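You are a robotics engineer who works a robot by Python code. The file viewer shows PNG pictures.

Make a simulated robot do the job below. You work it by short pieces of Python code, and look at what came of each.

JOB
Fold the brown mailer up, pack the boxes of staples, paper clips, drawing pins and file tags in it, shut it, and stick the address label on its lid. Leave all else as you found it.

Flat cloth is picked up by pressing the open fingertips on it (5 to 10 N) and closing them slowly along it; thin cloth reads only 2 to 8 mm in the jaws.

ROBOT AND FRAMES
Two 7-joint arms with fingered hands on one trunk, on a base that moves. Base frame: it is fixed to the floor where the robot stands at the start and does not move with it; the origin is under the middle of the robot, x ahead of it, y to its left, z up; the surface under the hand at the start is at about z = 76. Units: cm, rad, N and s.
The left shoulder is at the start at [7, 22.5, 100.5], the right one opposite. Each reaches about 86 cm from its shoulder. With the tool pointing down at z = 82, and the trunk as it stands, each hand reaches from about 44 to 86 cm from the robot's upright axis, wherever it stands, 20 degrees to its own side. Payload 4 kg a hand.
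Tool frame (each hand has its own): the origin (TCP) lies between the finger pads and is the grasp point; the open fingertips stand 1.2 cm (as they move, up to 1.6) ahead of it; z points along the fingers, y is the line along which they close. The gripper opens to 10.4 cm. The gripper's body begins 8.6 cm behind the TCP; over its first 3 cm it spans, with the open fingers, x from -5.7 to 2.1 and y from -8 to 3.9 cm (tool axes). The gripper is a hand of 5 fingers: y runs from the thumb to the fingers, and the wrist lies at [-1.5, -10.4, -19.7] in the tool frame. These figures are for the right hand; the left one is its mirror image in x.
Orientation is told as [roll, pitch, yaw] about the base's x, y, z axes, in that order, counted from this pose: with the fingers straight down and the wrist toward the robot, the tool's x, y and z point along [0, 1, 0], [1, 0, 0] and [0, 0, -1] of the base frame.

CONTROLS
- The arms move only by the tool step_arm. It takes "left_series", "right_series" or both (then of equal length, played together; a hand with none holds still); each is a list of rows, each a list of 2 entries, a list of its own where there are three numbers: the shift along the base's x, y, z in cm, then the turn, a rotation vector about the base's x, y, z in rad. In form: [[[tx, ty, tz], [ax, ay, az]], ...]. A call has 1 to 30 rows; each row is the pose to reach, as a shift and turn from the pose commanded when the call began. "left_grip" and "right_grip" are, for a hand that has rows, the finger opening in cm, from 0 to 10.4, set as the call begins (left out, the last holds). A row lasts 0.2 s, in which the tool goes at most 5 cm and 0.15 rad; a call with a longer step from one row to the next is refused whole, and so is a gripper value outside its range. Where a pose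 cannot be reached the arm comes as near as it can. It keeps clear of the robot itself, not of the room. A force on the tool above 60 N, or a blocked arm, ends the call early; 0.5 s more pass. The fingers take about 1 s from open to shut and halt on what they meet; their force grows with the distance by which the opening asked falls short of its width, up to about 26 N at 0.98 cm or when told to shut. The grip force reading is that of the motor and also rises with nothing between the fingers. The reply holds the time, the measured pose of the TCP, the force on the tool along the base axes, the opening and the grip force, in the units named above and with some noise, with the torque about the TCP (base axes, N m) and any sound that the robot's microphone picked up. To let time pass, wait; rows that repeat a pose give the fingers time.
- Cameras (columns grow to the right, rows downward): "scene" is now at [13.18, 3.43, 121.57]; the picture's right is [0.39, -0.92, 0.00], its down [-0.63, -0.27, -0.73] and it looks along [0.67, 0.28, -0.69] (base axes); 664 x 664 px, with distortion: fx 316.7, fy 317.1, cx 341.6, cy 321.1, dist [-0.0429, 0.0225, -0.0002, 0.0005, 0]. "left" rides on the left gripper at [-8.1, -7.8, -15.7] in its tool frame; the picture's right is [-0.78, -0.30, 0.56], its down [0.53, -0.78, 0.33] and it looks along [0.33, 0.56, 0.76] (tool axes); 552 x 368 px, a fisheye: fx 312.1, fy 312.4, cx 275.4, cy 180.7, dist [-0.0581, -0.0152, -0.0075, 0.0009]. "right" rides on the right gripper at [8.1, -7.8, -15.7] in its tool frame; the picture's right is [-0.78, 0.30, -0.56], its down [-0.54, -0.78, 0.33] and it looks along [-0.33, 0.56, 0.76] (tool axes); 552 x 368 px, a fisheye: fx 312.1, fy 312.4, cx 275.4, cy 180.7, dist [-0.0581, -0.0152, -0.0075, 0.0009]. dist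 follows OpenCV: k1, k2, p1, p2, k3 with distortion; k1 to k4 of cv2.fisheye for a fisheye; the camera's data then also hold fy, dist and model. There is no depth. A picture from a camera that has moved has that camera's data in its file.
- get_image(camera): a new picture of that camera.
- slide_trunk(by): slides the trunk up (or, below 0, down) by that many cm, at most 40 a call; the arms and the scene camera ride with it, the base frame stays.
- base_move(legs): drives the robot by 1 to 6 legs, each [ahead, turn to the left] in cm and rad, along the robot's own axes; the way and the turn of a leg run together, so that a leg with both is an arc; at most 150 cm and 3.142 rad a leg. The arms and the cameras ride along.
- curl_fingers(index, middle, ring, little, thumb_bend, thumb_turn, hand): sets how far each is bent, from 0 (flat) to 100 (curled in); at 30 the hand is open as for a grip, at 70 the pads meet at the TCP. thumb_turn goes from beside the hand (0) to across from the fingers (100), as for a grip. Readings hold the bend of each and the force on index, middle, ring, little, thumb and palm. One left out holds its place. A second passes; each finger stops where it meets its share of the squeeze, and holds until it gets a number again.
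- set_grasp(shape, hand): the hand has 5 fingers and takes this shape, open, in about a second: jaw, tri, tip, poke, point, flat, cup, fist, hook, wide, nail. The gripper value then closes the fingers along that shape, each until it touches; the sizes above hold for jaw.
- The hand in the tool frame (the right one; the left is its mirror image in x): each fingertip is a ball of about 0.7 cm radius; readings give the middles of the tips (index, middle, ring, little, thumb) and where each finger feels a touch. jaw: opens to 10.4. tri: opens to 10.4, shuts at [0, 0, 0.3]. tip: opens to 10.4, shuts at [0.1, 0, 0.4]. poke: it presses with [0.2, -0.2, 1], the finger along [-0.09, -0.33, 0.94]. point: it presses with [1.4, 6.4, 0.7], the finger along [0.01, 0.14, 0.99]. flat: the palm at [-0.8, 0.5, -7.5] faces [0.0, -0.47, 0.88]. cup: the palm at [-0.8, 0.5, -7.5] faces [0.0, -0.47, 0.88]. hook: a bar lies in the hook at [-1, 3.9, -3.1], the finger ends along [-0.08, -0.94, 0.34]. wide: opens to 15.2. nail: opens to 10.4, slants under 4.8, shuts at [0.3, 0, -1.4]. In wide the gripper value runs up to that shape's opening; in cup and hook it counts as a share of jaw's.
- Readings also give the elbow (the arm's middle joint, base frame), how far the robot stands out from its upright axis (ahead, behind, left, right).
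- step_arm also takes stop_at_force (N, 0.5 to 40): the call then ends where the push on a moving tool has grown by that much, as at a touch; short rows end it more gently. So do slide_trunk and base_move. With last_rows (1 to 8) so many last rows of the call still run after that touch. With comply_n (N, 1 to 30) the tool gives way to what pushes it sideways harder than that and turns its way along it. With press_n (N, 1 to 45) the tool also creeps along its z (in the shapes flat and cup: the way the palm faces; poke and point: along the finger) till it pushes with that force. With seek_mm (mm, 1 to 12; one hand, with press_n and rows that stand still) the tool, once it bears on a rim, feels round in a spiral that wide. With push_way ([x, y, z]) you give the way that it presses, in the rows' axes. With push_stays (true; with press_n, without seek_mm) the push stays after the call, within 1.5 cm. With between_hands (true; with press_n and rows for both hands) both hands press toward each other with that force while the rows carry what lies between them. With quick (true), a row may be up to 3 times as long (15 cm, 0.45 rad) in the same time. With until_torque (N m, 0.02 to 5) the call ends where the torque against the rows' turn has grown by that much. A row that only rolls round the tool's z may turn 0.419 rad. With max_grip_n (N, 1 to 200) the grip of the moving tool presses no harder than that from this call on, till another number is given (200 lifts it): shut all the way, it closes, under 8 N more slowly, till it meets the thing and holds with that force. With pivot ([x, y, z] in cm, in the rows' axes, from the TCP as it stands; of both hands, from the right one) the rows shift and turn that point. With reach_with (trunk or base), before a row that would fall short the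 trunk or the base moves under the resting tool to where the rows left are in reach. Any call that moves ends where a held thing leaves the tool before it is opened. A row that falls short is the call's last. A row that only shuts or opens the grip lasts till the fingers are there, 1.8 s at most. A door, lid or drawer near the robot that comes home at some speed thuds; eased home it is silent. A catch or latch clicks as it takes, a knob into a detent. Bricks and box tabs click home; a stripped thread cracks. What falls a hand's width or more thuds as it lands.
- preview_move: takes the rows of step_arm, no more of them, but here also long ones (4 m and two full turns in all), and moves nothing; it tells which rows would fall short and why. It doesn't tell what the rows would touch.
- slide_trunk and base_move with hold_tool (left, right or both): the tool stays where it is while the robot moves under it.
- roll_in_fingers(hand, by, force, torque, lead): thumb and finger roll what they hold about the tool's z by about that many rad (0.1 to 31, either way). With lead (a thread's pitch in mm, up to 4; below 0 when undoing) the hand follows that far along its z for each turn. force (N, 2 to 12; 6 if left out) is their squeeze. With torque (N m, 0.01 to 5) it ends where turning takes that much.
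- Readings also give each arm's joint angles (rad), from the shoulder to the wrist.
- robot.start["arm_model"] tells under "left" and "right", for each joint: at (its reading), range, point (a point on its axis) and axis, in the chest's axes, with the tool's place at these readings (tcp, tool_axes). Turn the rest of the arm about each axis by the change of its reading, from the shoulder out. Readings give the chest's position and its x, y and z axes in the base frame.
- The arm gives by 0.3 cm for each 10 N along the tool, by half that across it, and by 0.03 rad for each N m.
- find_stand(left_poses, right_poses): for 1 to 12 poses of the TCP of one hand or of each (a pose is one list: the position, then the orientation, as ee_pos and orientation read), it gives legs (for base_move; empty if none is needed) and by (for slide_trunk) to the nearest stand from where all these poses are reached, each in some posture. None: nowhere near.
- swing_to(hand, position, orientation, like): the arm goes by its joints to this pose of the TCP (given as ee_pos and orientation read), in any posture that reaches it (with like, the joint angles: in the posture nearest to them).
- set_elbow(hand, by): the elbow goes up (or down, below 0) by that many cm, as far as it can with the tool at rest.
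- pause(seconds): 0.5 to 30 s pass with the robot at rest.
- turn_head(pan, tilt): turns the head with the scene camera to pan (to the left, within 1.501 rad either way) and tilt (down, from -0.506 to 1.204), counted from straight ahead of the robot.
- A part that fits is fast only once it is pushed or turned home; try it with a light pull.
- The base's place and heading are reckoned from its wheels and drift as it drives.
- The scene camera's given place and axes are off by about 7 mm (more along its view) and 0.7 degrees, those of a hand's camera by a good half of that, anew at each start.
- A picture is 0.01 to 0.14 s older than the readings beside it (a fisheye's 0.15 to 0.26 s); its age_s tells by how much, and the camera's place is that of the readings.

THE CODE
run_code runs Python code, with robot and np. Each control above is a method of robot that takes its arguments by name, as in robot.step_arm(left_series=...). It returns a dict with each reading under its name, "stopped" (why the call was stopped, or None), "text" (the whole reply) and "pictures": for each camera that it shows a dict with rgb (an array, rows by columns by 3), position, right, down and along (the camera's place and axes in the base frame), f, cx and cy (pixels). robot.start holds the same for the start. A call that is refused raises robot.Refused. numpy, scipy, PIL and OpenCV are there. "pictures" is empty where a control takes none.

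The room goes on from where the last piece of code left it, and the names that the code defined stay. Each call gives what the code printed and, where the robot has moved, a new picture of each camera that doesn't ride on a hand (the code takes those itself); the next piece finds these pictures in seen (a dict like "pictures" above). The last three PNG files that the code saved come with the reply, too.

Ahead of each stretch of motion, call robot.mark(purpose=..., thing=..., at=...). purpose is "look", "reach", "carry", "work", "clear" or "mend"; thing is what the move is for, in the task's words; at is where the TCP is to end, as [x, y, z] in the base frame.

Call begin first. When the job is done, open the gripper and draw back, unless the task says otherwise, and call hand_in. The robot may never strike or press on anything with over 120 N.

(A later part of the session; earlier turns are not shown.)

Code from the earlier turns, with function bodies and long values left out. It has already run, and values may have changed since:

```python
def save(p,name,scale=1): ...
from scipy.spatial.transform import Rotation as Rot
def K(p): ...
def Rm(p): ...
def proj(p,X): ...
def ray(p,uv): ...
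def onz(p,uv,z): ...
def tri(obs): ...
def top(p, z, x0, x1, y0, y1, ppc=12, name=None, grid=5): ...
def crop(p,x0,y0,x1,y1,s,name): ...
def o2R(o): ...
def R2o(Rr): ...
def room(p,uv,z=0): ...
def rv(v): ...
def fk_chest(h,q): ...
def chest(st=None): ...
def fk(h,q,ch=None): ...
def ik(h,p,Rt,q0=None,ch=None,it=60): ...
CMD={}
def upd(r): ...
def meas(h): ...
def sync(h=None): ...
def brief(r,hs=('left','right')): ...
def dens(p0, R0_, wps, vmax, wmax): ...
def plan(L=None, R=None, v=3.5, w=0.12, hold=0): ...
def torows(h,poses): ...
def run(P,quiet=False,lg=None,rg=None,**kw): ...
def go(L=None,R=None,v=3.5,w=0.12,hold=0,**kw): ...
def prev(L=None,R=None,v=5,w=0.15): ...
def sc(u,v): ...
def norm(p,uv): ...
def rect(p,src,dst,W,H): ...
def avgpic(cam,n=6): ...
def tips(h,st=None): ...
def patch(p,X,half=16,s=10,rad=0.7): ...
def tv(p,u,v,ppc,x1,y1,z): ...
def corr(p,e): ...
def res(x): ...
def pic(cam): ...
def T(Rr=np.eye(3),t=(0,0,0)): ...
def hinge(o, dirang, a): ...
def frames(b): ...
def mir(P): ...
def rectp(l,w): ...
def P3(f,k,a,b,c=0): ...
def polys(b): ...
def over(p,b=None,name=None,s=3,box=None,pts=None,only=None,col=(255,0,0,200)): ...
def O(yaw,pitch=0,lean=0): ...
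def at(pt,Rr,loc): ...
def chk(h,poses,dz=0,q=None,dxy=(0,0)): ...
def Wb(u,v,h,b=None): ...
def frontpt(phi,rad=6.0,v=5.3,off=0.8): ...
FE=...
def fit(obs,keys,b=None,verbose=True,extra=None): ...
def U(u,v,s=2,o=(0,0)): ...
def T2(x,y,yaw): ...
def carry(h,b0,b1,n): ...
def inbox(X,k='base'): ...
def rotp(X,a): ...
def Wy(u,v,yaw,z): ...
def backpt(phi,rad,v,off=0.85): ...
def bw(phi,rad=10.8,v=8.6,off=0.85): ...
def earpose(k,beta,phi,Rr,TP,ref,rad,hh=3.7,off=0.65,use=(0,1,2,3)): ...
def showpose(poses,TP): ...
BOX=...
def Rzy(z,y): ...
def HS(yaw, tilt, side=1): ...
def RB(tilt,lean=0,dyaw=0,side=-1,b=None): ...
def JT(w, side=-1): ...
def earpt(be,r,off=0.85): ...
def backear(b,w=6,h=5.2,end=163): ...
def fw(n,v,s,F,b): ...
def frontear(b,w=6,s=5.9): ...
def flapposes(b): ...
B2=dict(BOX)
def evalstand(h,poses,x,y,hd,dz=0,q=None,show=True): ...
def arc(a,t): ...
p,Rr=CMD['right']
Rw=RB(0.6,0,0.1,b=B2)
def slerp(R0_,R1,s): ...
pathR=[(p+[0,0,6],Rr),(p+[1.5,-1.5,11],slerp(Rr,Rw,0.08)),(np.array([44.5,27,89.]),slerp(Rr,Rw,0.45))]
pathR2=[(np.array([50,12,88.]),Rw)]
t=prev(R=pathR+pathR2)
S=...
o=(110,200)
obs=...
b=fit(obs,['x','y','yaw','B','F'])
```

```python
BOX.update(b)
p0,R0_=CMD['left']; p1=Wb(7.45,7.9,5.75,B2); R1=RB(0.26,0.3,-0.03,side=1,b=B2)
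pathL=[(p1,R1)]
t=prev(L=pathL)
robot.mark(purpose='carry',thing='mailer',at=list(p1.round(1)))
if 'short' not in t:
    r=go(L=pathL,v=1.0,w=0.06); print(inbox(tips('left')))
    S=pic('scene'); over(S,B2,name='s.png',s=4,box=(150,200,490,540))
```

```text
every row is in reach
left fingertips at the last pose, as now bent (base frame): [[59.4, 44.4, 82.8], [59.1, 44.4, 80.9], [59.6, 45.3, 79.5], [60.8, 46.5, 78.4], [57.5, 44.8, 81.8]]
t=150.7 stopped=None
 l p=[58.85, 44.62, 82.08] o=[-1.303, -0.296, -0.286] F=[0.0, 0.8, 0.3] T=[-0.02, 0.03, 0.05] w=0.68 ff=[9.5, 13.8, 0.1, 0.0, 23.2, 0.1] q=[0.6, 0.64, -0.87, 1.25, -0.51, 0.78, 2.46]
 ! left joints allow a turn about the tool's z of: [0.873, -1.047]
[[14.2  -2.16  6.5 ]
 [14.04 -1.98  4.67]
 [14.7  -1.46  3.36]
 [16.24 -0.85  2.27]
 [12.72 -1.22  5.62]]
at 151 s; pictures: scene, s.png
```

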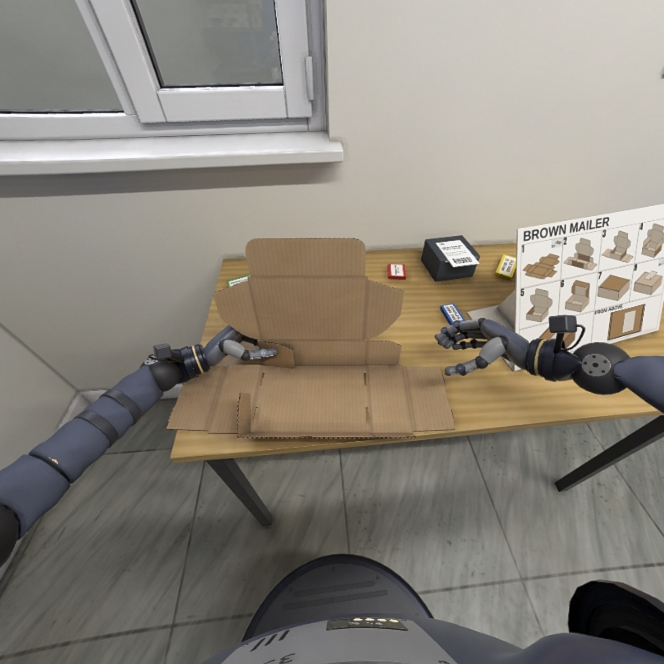

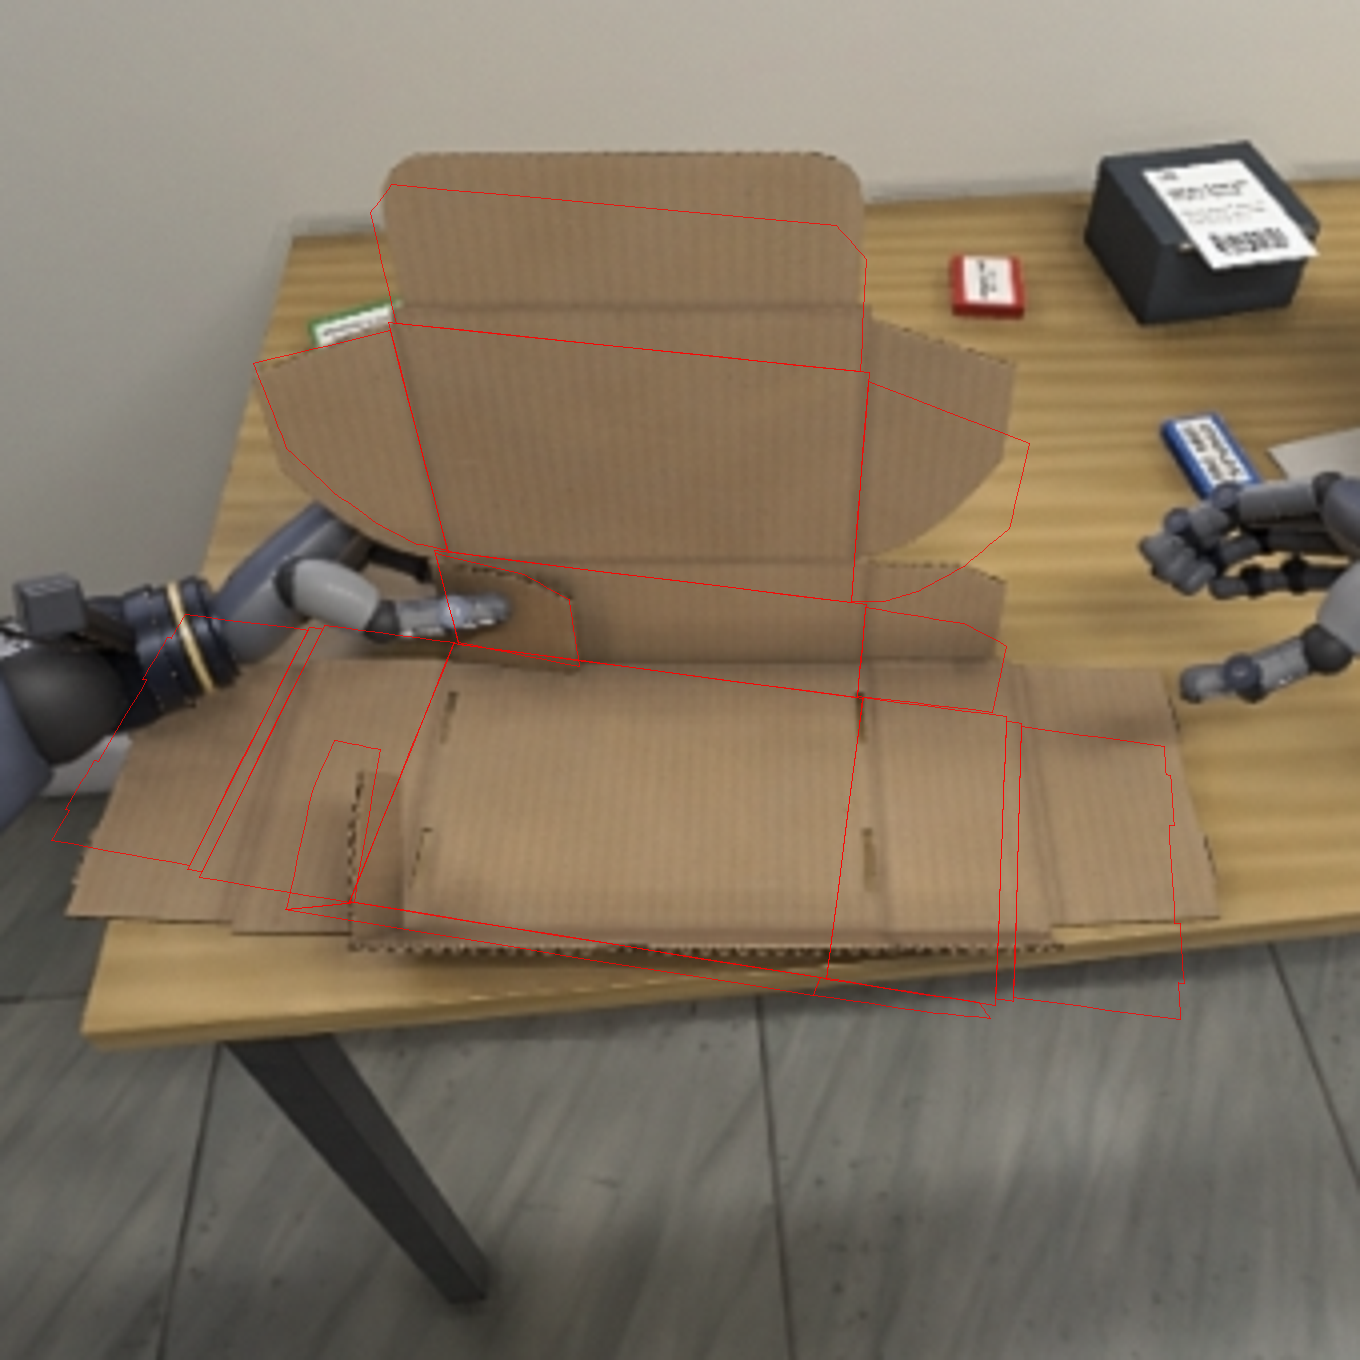

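```python
o=(150,200)
obs=[(S,'sLB',U(447,716,4,o)),(S,'sLF',U(419,857,4,o)),(S,'sRB',U(860,716,4,o)),(S,'sRF',U(869,860,4,o)),(S,'irf',U(1219,918,4,o)),(S,'irb',U(1162,672,4,o)),(S,'ilf',U(68,915,4,o)),(S,'ll',U(393,303,4,o)),(S,'lr',U(868,308,4,o)),(S,'Ftl',U(350,947,4,o)),(S,'hl',U(445,550,4,o))]
b=fit(obs,['x','y','yaw','B','F','z','rx','ry'],B2)
b=fit(obs,['x','y','yaw','B','F'],B2); BOX.update(b)
print(inbox(tips('left')), inbox(meas('left')[0]))
print('table edge',onz(S,U(82,1031,4,o),76.05),onz(S,U(1355,913,4,o),76.05),onz(S,U(293,238,4,o),76.05))
over(S,b,name='s.png',s=4,box=(150,200,490,540)); save(pic('left'),'l.png',2)
```

```text
{'x': 49.841, 'y': 37.561, 'yaw': -0.095, 'B': 81.402, 'F': 62.024, 'z': 76.356, 'rx': -0.001, 'ry': -0.025} res [0.5 0.4 0.1 0.3 0.9 1.  0.5 0.4 0.7 0.2 0.8]
{'x': 49.908, 'y': 37.571, 'yaw': -0.094, 'B': 81.874, 'F': 60.166} res [0.6 0.5 0.4 0.4 0.3 1.4 0.6 0.8 0.5 0.2 1.3]
[[ 8.82  7.66  6.5 ]
 [ 8.6   7.75  4.67]
 [ 8.95  8.51  3.36]
 [10.04  9.76  2.27]
 [ 7.09  7.83  5.62]] [[8.24 7.85 5.88]]
table edge [[39.64961222 63.34430704 76.05      ]] [[39.88234613  4.21881165 76.05      ]] [[100.43477473  63.91927023  76.05      ]]
at 151 s; pictures: s.png, l.png
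```

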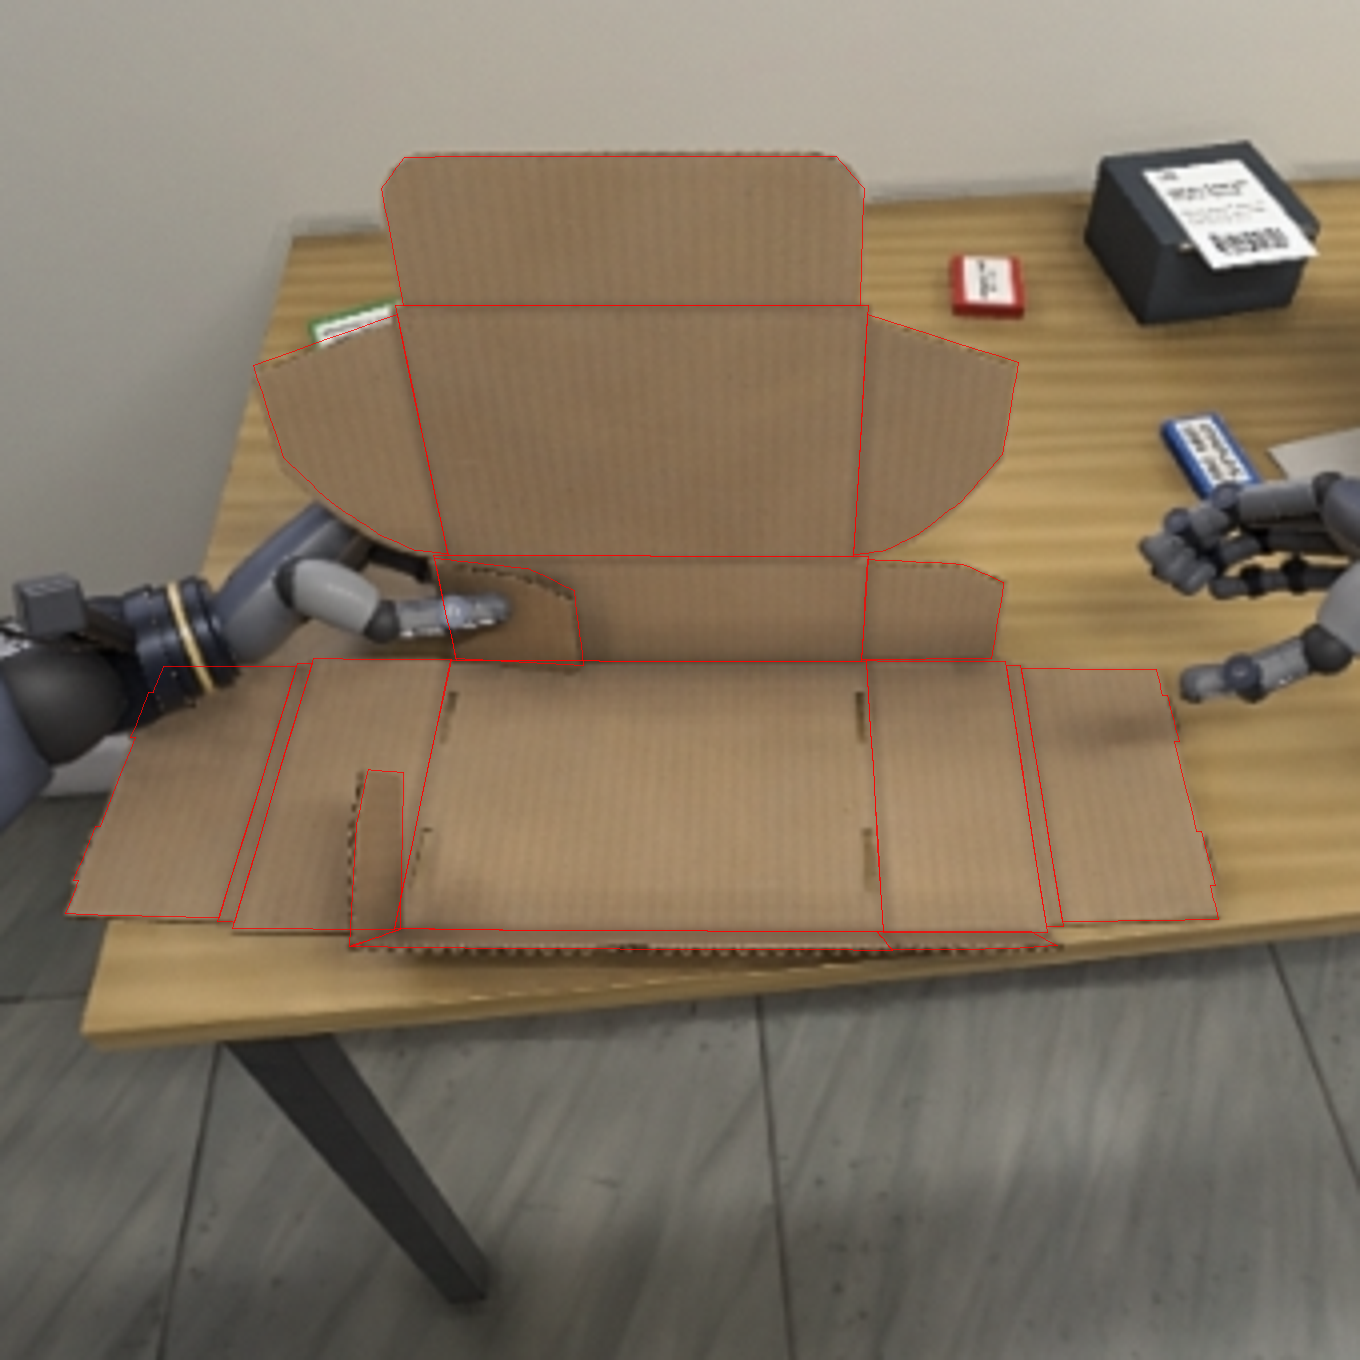

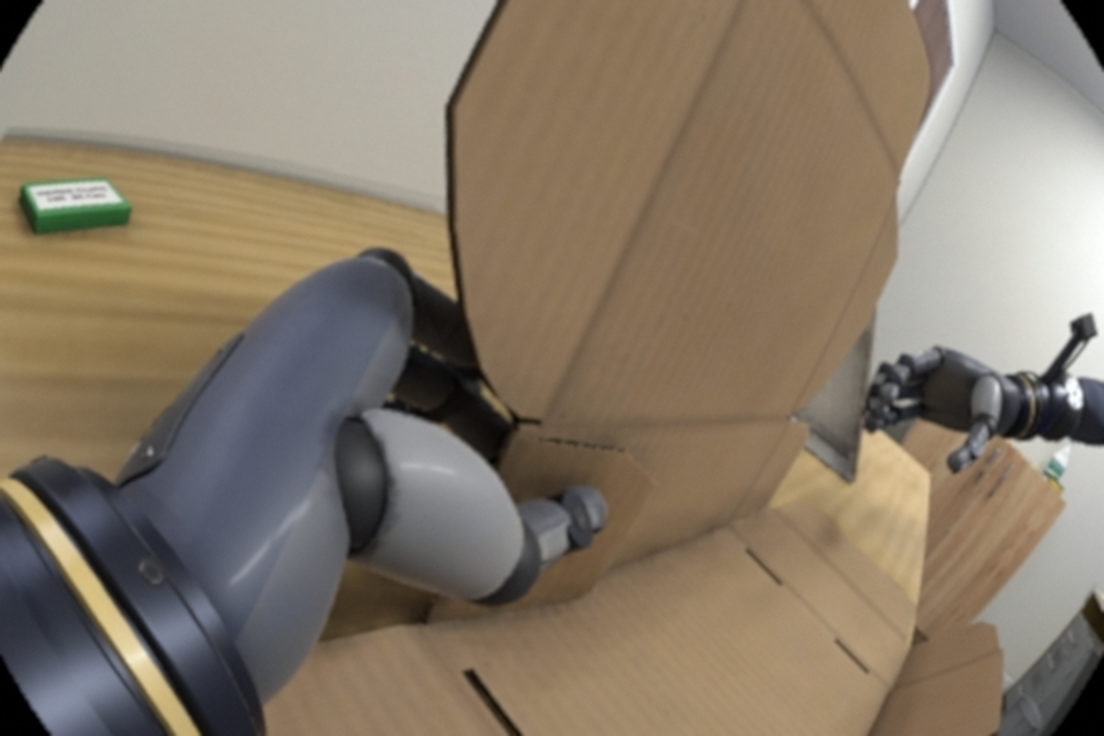

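```python
p0,R0_=CMD['left']; p1=p0+[-4.0,1.2,0]; R1=rv([0,0,-0.1])@R0_
robot.mark(purpose='carry',thing='mailer',at=list(p1.round(1)))
r=go(L=[(p1,R1)],v=0.8,w=0.05)
B3=dict(BOX); B3.update(x=46.5,y=39,yaw=-0.13,B=88)
S=pic('scene'); over(S,B3,name='s.png',s=4,box=(150,200,490,540))
```

```text
t=152.4 stopped=None
 l p=[54.75, 45.94, 81.98] o=[-1.307, -0.297, -0.383] F=[0.9, 0.7, -1.3] T=[0.01, 0.03, 0.04] w=0.66 ff=[5.8, 12.6, 0.0, 0.0, 18.6, 0.0] q=[0.56, 0.7, -0.88, 1.31, -0.49, 0.87, 2.44]
 ! left joints allow a turn about the tool's z of: [1.047, -0.524]
at 152 s; pictures: scene, s.png
```

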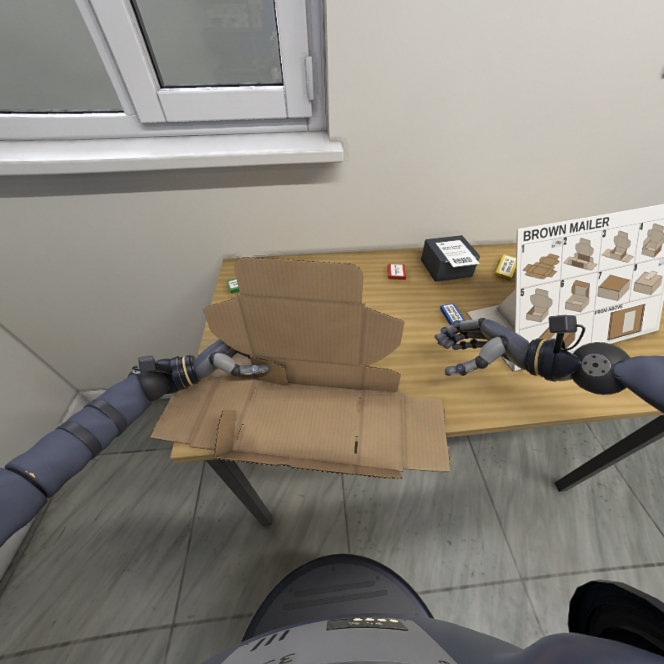

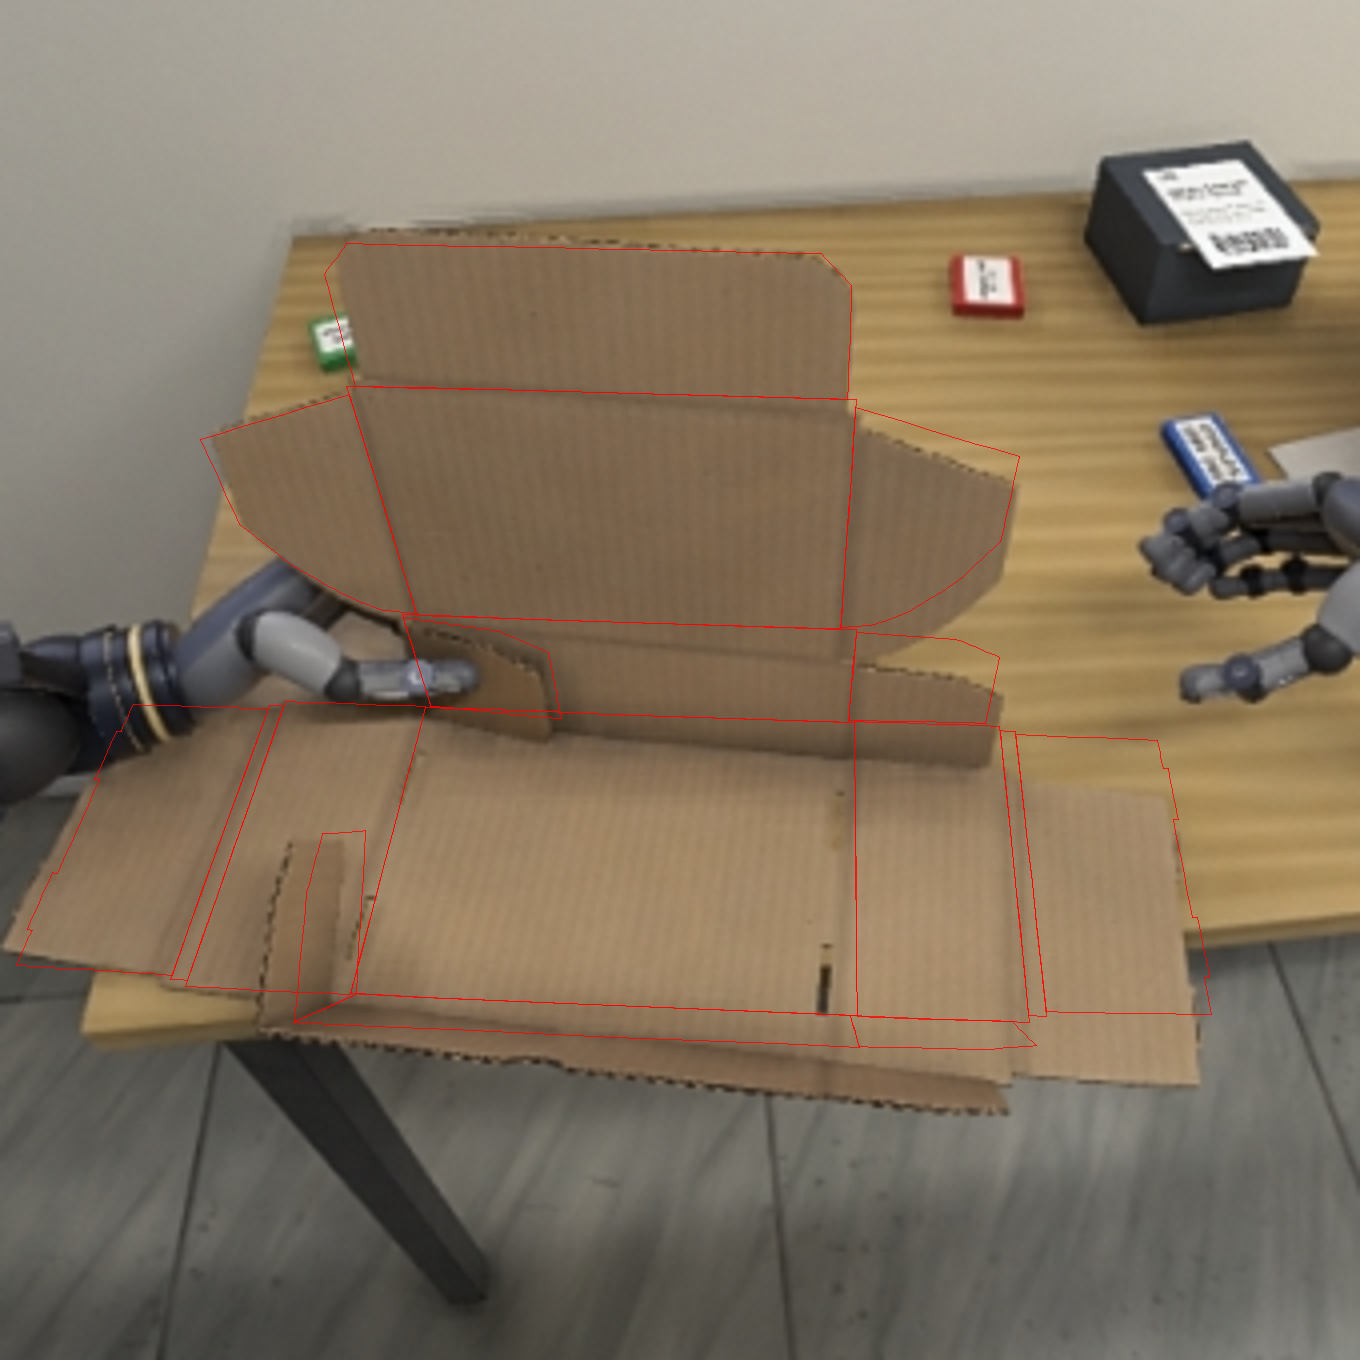

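```python
o=(150,200)
obs=[(S,'sLB',U(410,778,4,o)),(S,'sLF',U(361,929,4,o)),(S,'sRB',U(838,821,4,o)),(S,'sRF',U(824,979,4,o)),(S,'irf',U(1199,1084,4,o)),(S,'irb',U(1165,798,4,o)),(S,'ilf',U(3,947,4,o)),(S,'ll',U(358,380,4,o)),(S,'lr',U(858,417,4,o)),(S,'Ftl',U(260,1031,4,o)),(S,'hr',U(842,662,4,o))]
b=fit(obs,['x','y','yaw','B','F','z','rx','ry'],B3)
b2=fit(obs,['x','y','yaw','B','F'],B3); BOX.update(b2)
print(inbox(tips('left')), inbox(meas('left')[0]))
for k in['irf','irb','ilf','fr','fl']: print(k,P3(frames(BOX),*FE[k]).round(1))
over(S,b,name='s.png',s=4,box=(150,200,490,540)); save(pic('right'),'r.png',2)
```

```text
{'x': 45.332, 'y': 39.736, 'yaw': -0.199, 'B': 85.583, 'F': 59.643, 'z': 76.024, 'rx': 0.003, 'ry': 0.017} res [1.  0.6 0.1 0.4 0.8 0.3 0.8 0.2 0.2 0.6 0.7]
{'x': 45.253, 'y': 39.729, 'yaw': -0.202, 'B': 85.198, 'F': 60.889} res [0.9 0.5 0.3 0.4 1.5 0.4 0.8 0.8 0.1 0.9 1. ]
[[8.61 7.73 6.53]
 [8.37 7.82 4.64]
 [8.87 8.68 3.23]
 [9.84 9.9  2.16]
 [6.73 8.01 5.41]] [[8.06 7.99 5.78]]
irf [32.7 14.3 76.2]
irb [46.8 11.4 76.2]
ilf [43.7 68.1 76.2]
fr [35.4 30.1 76.2]
fl [39.9 52.4 76.2]
at 152 s; pictures: s.png, r.png
```

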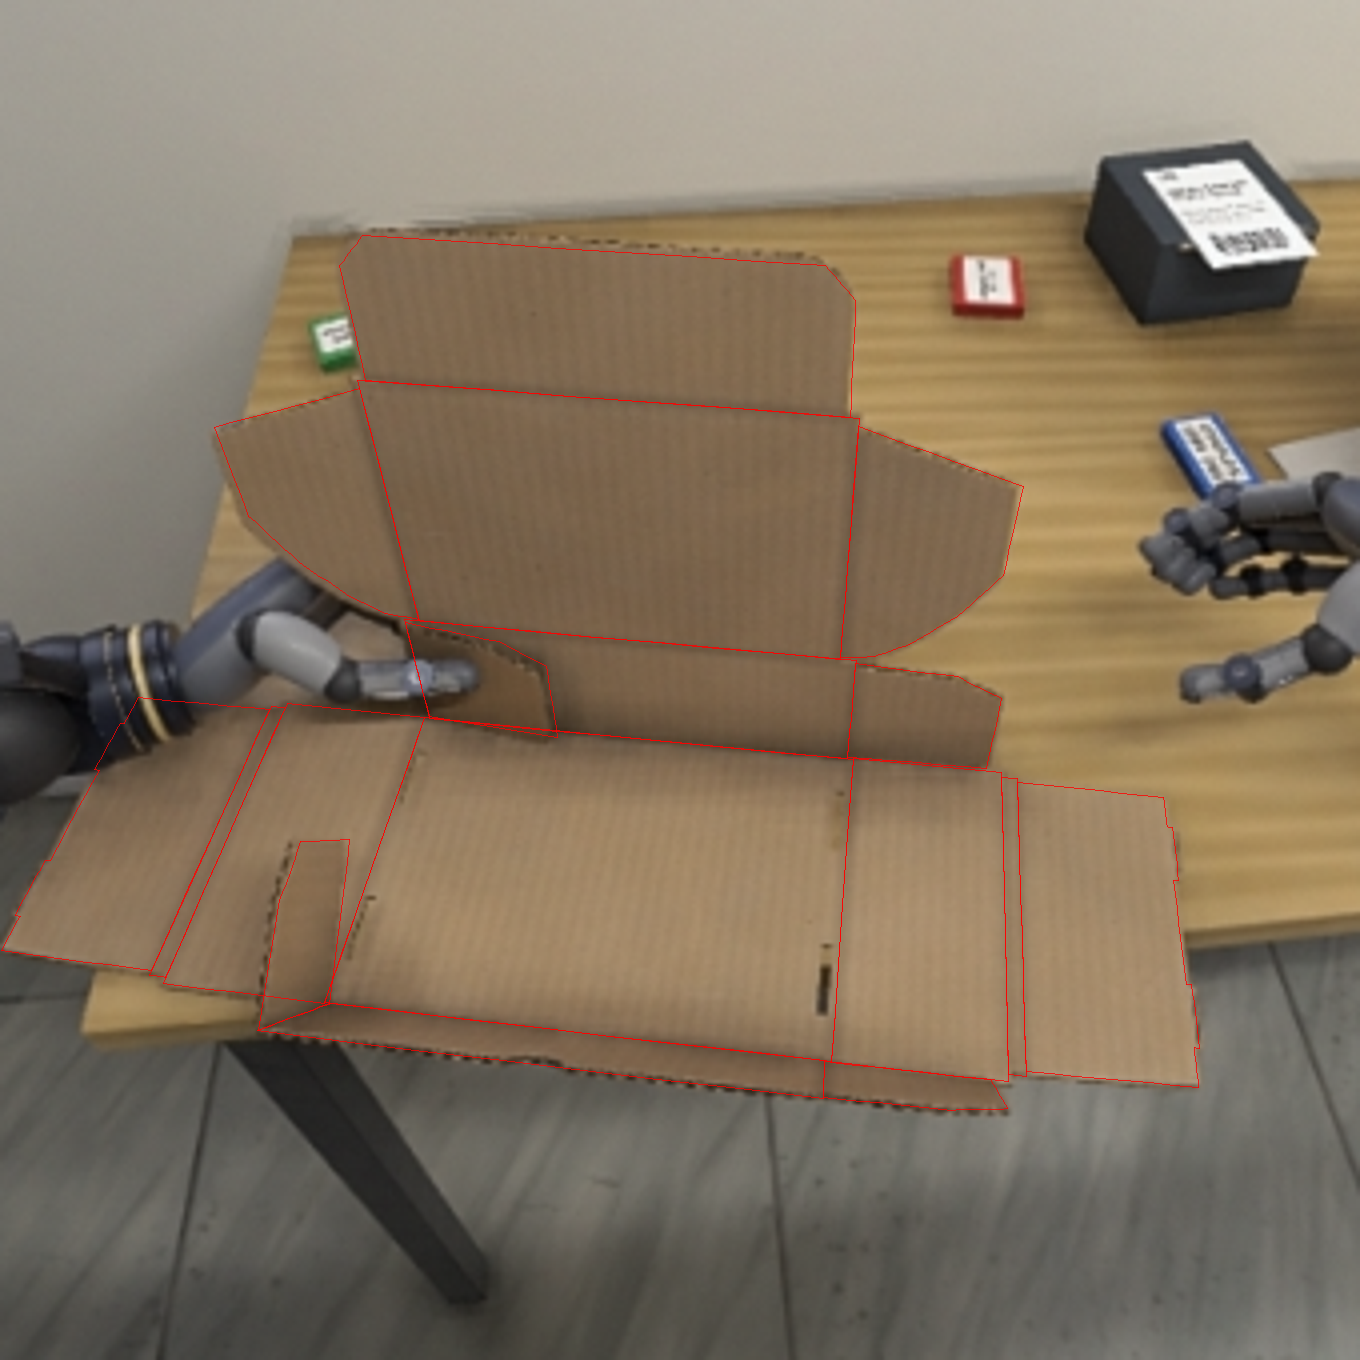

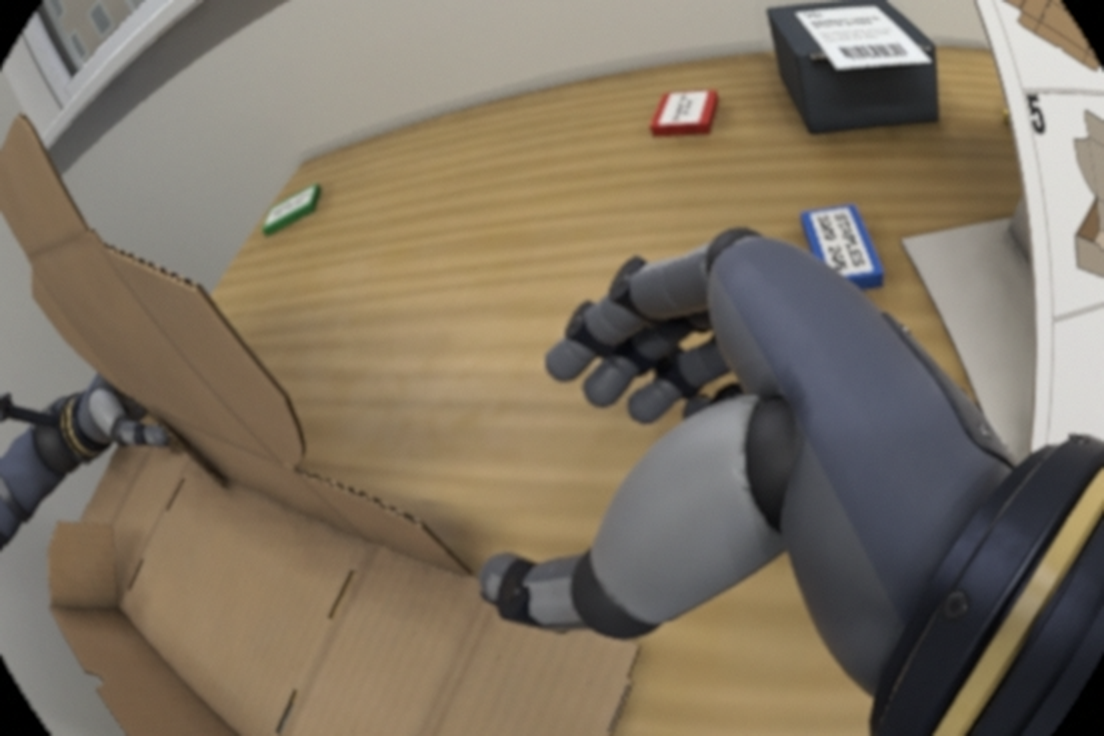

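```python
BOX.update(x=45.3,y=39.73,yaw=-0.2,B=85.3,F=60.5,eBL=173,eFL=86)
RP=backear(BOX)+frontear(BOX)+flapposes(BOX)
for a,t in[(-11,-0.25),(-13,-0.25),(-13,-0.3)]:
    s=arc(a,t); print(np.round(s,2))
    evalstand('left',[CMD['left']],*s)
    w=evalstand('right',RP,*s,show=False); print(w[:,0].max(),w[:,1].max(),w[:,2].round(0),w[:,3].min())
robot.mark(purpose='reach',thing='right ears of the mailer',at=list(RP[0][0].round(1)))
r=upd(robot.base_move(legs=[[-12,-0.25]],hold_tool='both')); brief(r); print(r['robot x, y, heading'],r['chest position']); sync()
S=pic('scene'); over(S,name='s.png',s=4,box=(110,150,450,490))
```

```text
[-8.34 36.82 -0.23]
l [54.7 46.  82. ] err 0.0 0.00 q [ 0.78  0.85 -1.17  1.01 -0.    0.97  2.2 ] m 0.80 d 58 elb [25. 76. 97.] wr [52. 68. 82.]
4.5496934130773415e-14 9.724257573450437e-16 [56. 56. 53. 51. 51. 51. 52. 54. 41. 41. 42. 42. 42. 42. 42. 48. 47. 42.
 39. 37. 35. 36. 37. 39. 51.] 0.40319509109161933
[-10.32  37.04  -0.23]
l [54.7 46.  82. ] err 0.0 0.00 q [ 0.83  0.79 -1.19  0.89 -0.02  1.02  2.23] m 0.78 d 60 elb [25. 74. 96.] wr [52. 68. 82.]
4.2780337774645346e-14 7.995552171252838e-16 [58. 58. 55. 53. 52. 53. 54. 55. 42. 42. 43. 43. 43. 44. 44. 49. 48. 43.
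 40. 38. 37. 38. 39. 40. 53.] 0.4702606583243294
[-10.27  37.36  -0.28]
l [54.7 46.  82. ] err 0.0 0.00 q [ 0.77  0.86 -1.15  0.95  0.01  1.    2.2 ] m 0.80 d 59 elb [25. 75. 97.] wr [52. 68. 82.]
4.973799150320701e-14 3.0668511883097443e-15 [59. 59. 56. 54. 53. 54. 55. 56. 43. 43. 43. 44. 44. 44. 44. 49. 48. 44.
 41. 39. 38. 39. 40. 41. 54.] 0.5066656308906569
t=155.8 stopped=None
 l p=[54.83, 46.06, 82.04] o=[-1.313, -0.295, -0.383] F=[0.6, -0.5, -0.5] T=[0.0, 0.07, 0.01] w=0.72 ff=[7.1, 14.0, 0.0, 0.1, 21.0, 0.0] q=[0.64, 0.74, -0.78, 0.95, -0.39, 1.03, 2.4]
 r p=[50.1, 12.11, 87.07] o=[0.977, 0.024, -0.112] F=[0.0, -0.5, -0.1] T=[0.02, -0.01, 0.02] w=5.93 ff=[0.0, 0.0, 0.0, 0.0, 0.1, 0.0] q=[1.05, 0.78, -1.23, 1.42, 1.92, -0.52, 0.4]
[-9.15, 37.03, -0.233] [-9.31, 36.8, 112.31]
at 156 s; pictures: scene, s.png
```

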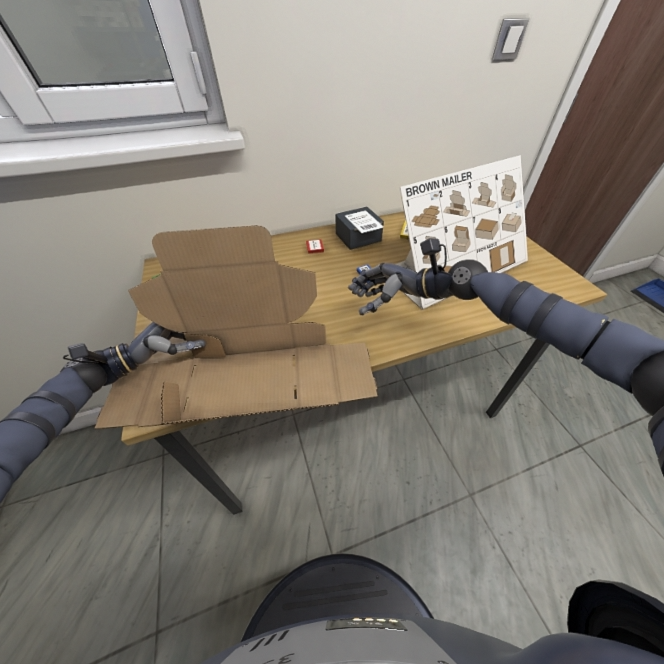

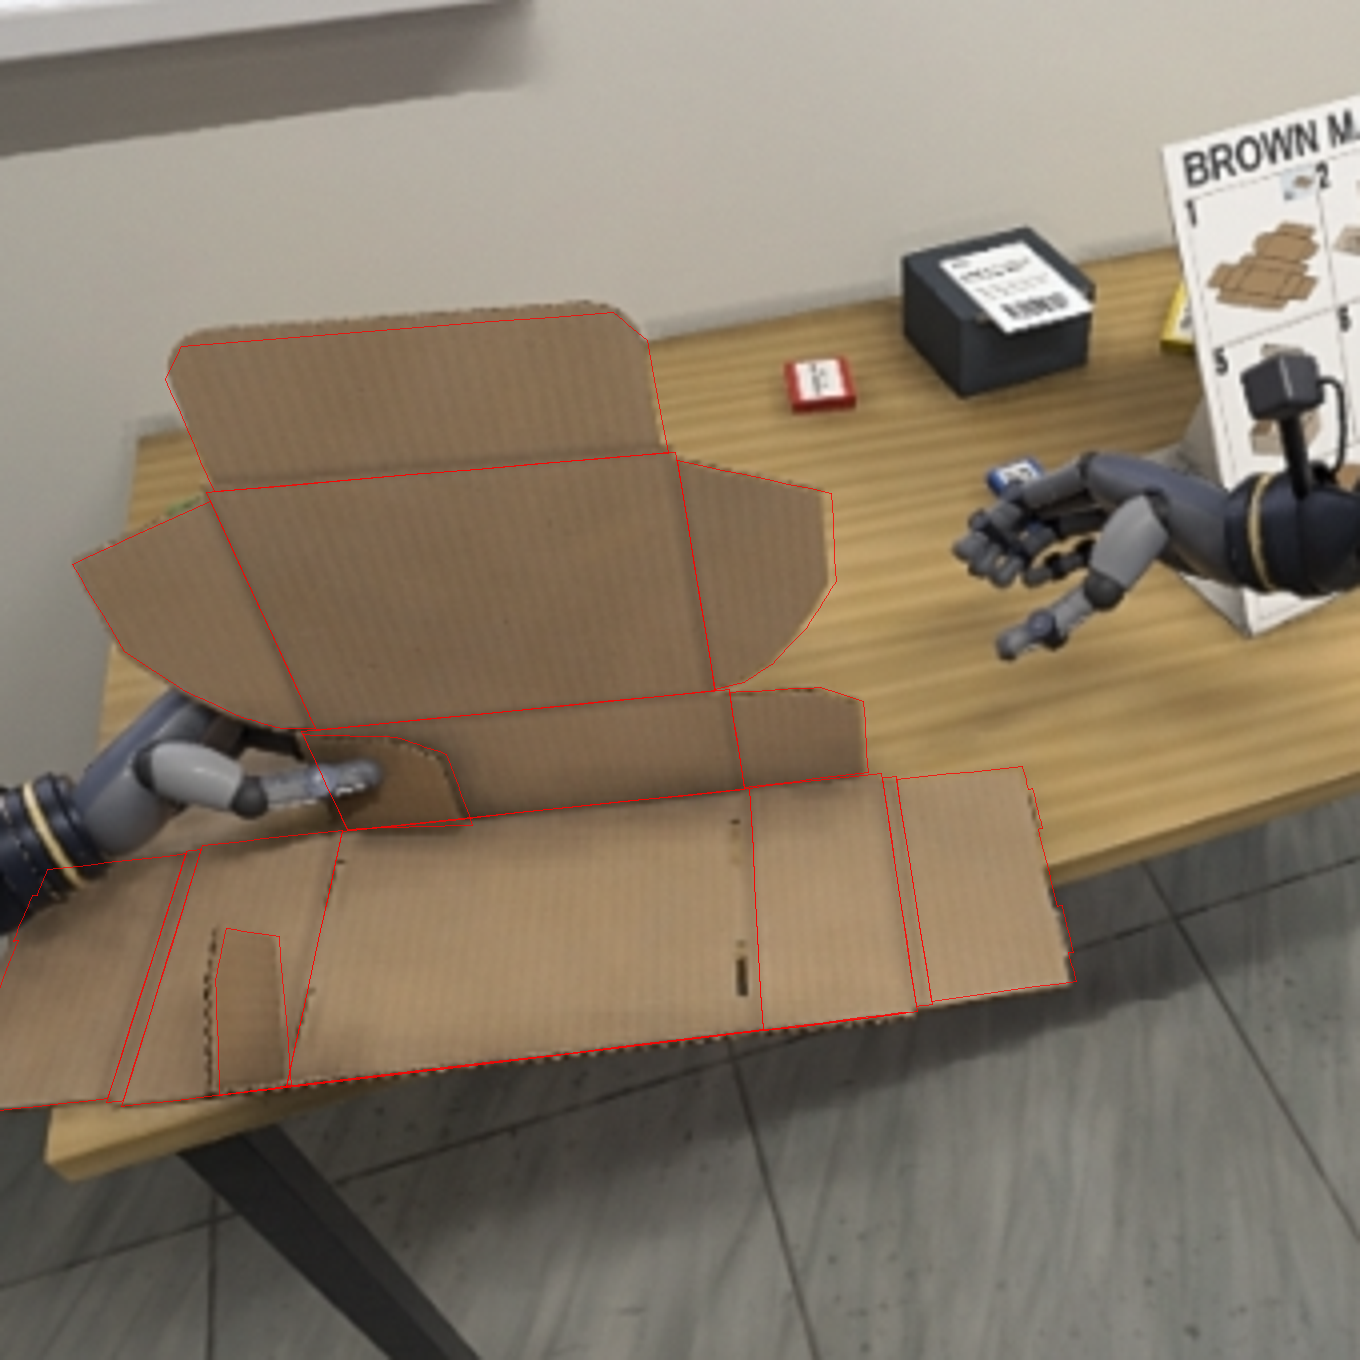

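```python
p0,R0_=CMD['left']; YB=BOX['yaw']
robot.mark(purpose='work',thing='mailer (hold it down)',at=list(p0.round(1)))
r=go(L=[(p0,R0_),(p0+[0,0,1e-3],R0_),(p0+rv([0,0,YB])@[-0.2,0,0],rv([0,0,0.08])@R0_)],v=1,w=0.03,hold=2,press_n=18,push_way=[0,0,-1],push_stays=True)
print(inbox(tips('left')))
S=pic('scene'); over(S,name='s.png',s=4,box=(110,150,450,490)); Rp=pic('right'); over(Rp,name='r.png',s=2.5)
```

```text
t=157.4 stopped=None
 l p=[54.88, 46.15, 81.82] o=[-1.321, -0.306, -0.303] F=[2.3, 0.2, 17.3] T=[-0.01, 0.05, 0.0] w=0.66 ff=[8.6, 14.3, 0.0, 0.1, 22.9, 0.0] q=[0.57, 0.76, -0.74, 1.03, -0.35, 0.92, 2.37]
 ! left joints allow a turn about the tool's z of: [0.524, -0.524]
[[ 8.84  7.91  6.34]
 [ 8.54  7.93  4.47]
 [ 8.67  8.82  3.1 ]
 [ 9.78 10.18  1.99]
 [ 7.03  8.05  5.43]]
at 157 s; pictures: scene, s.png, r.png
```

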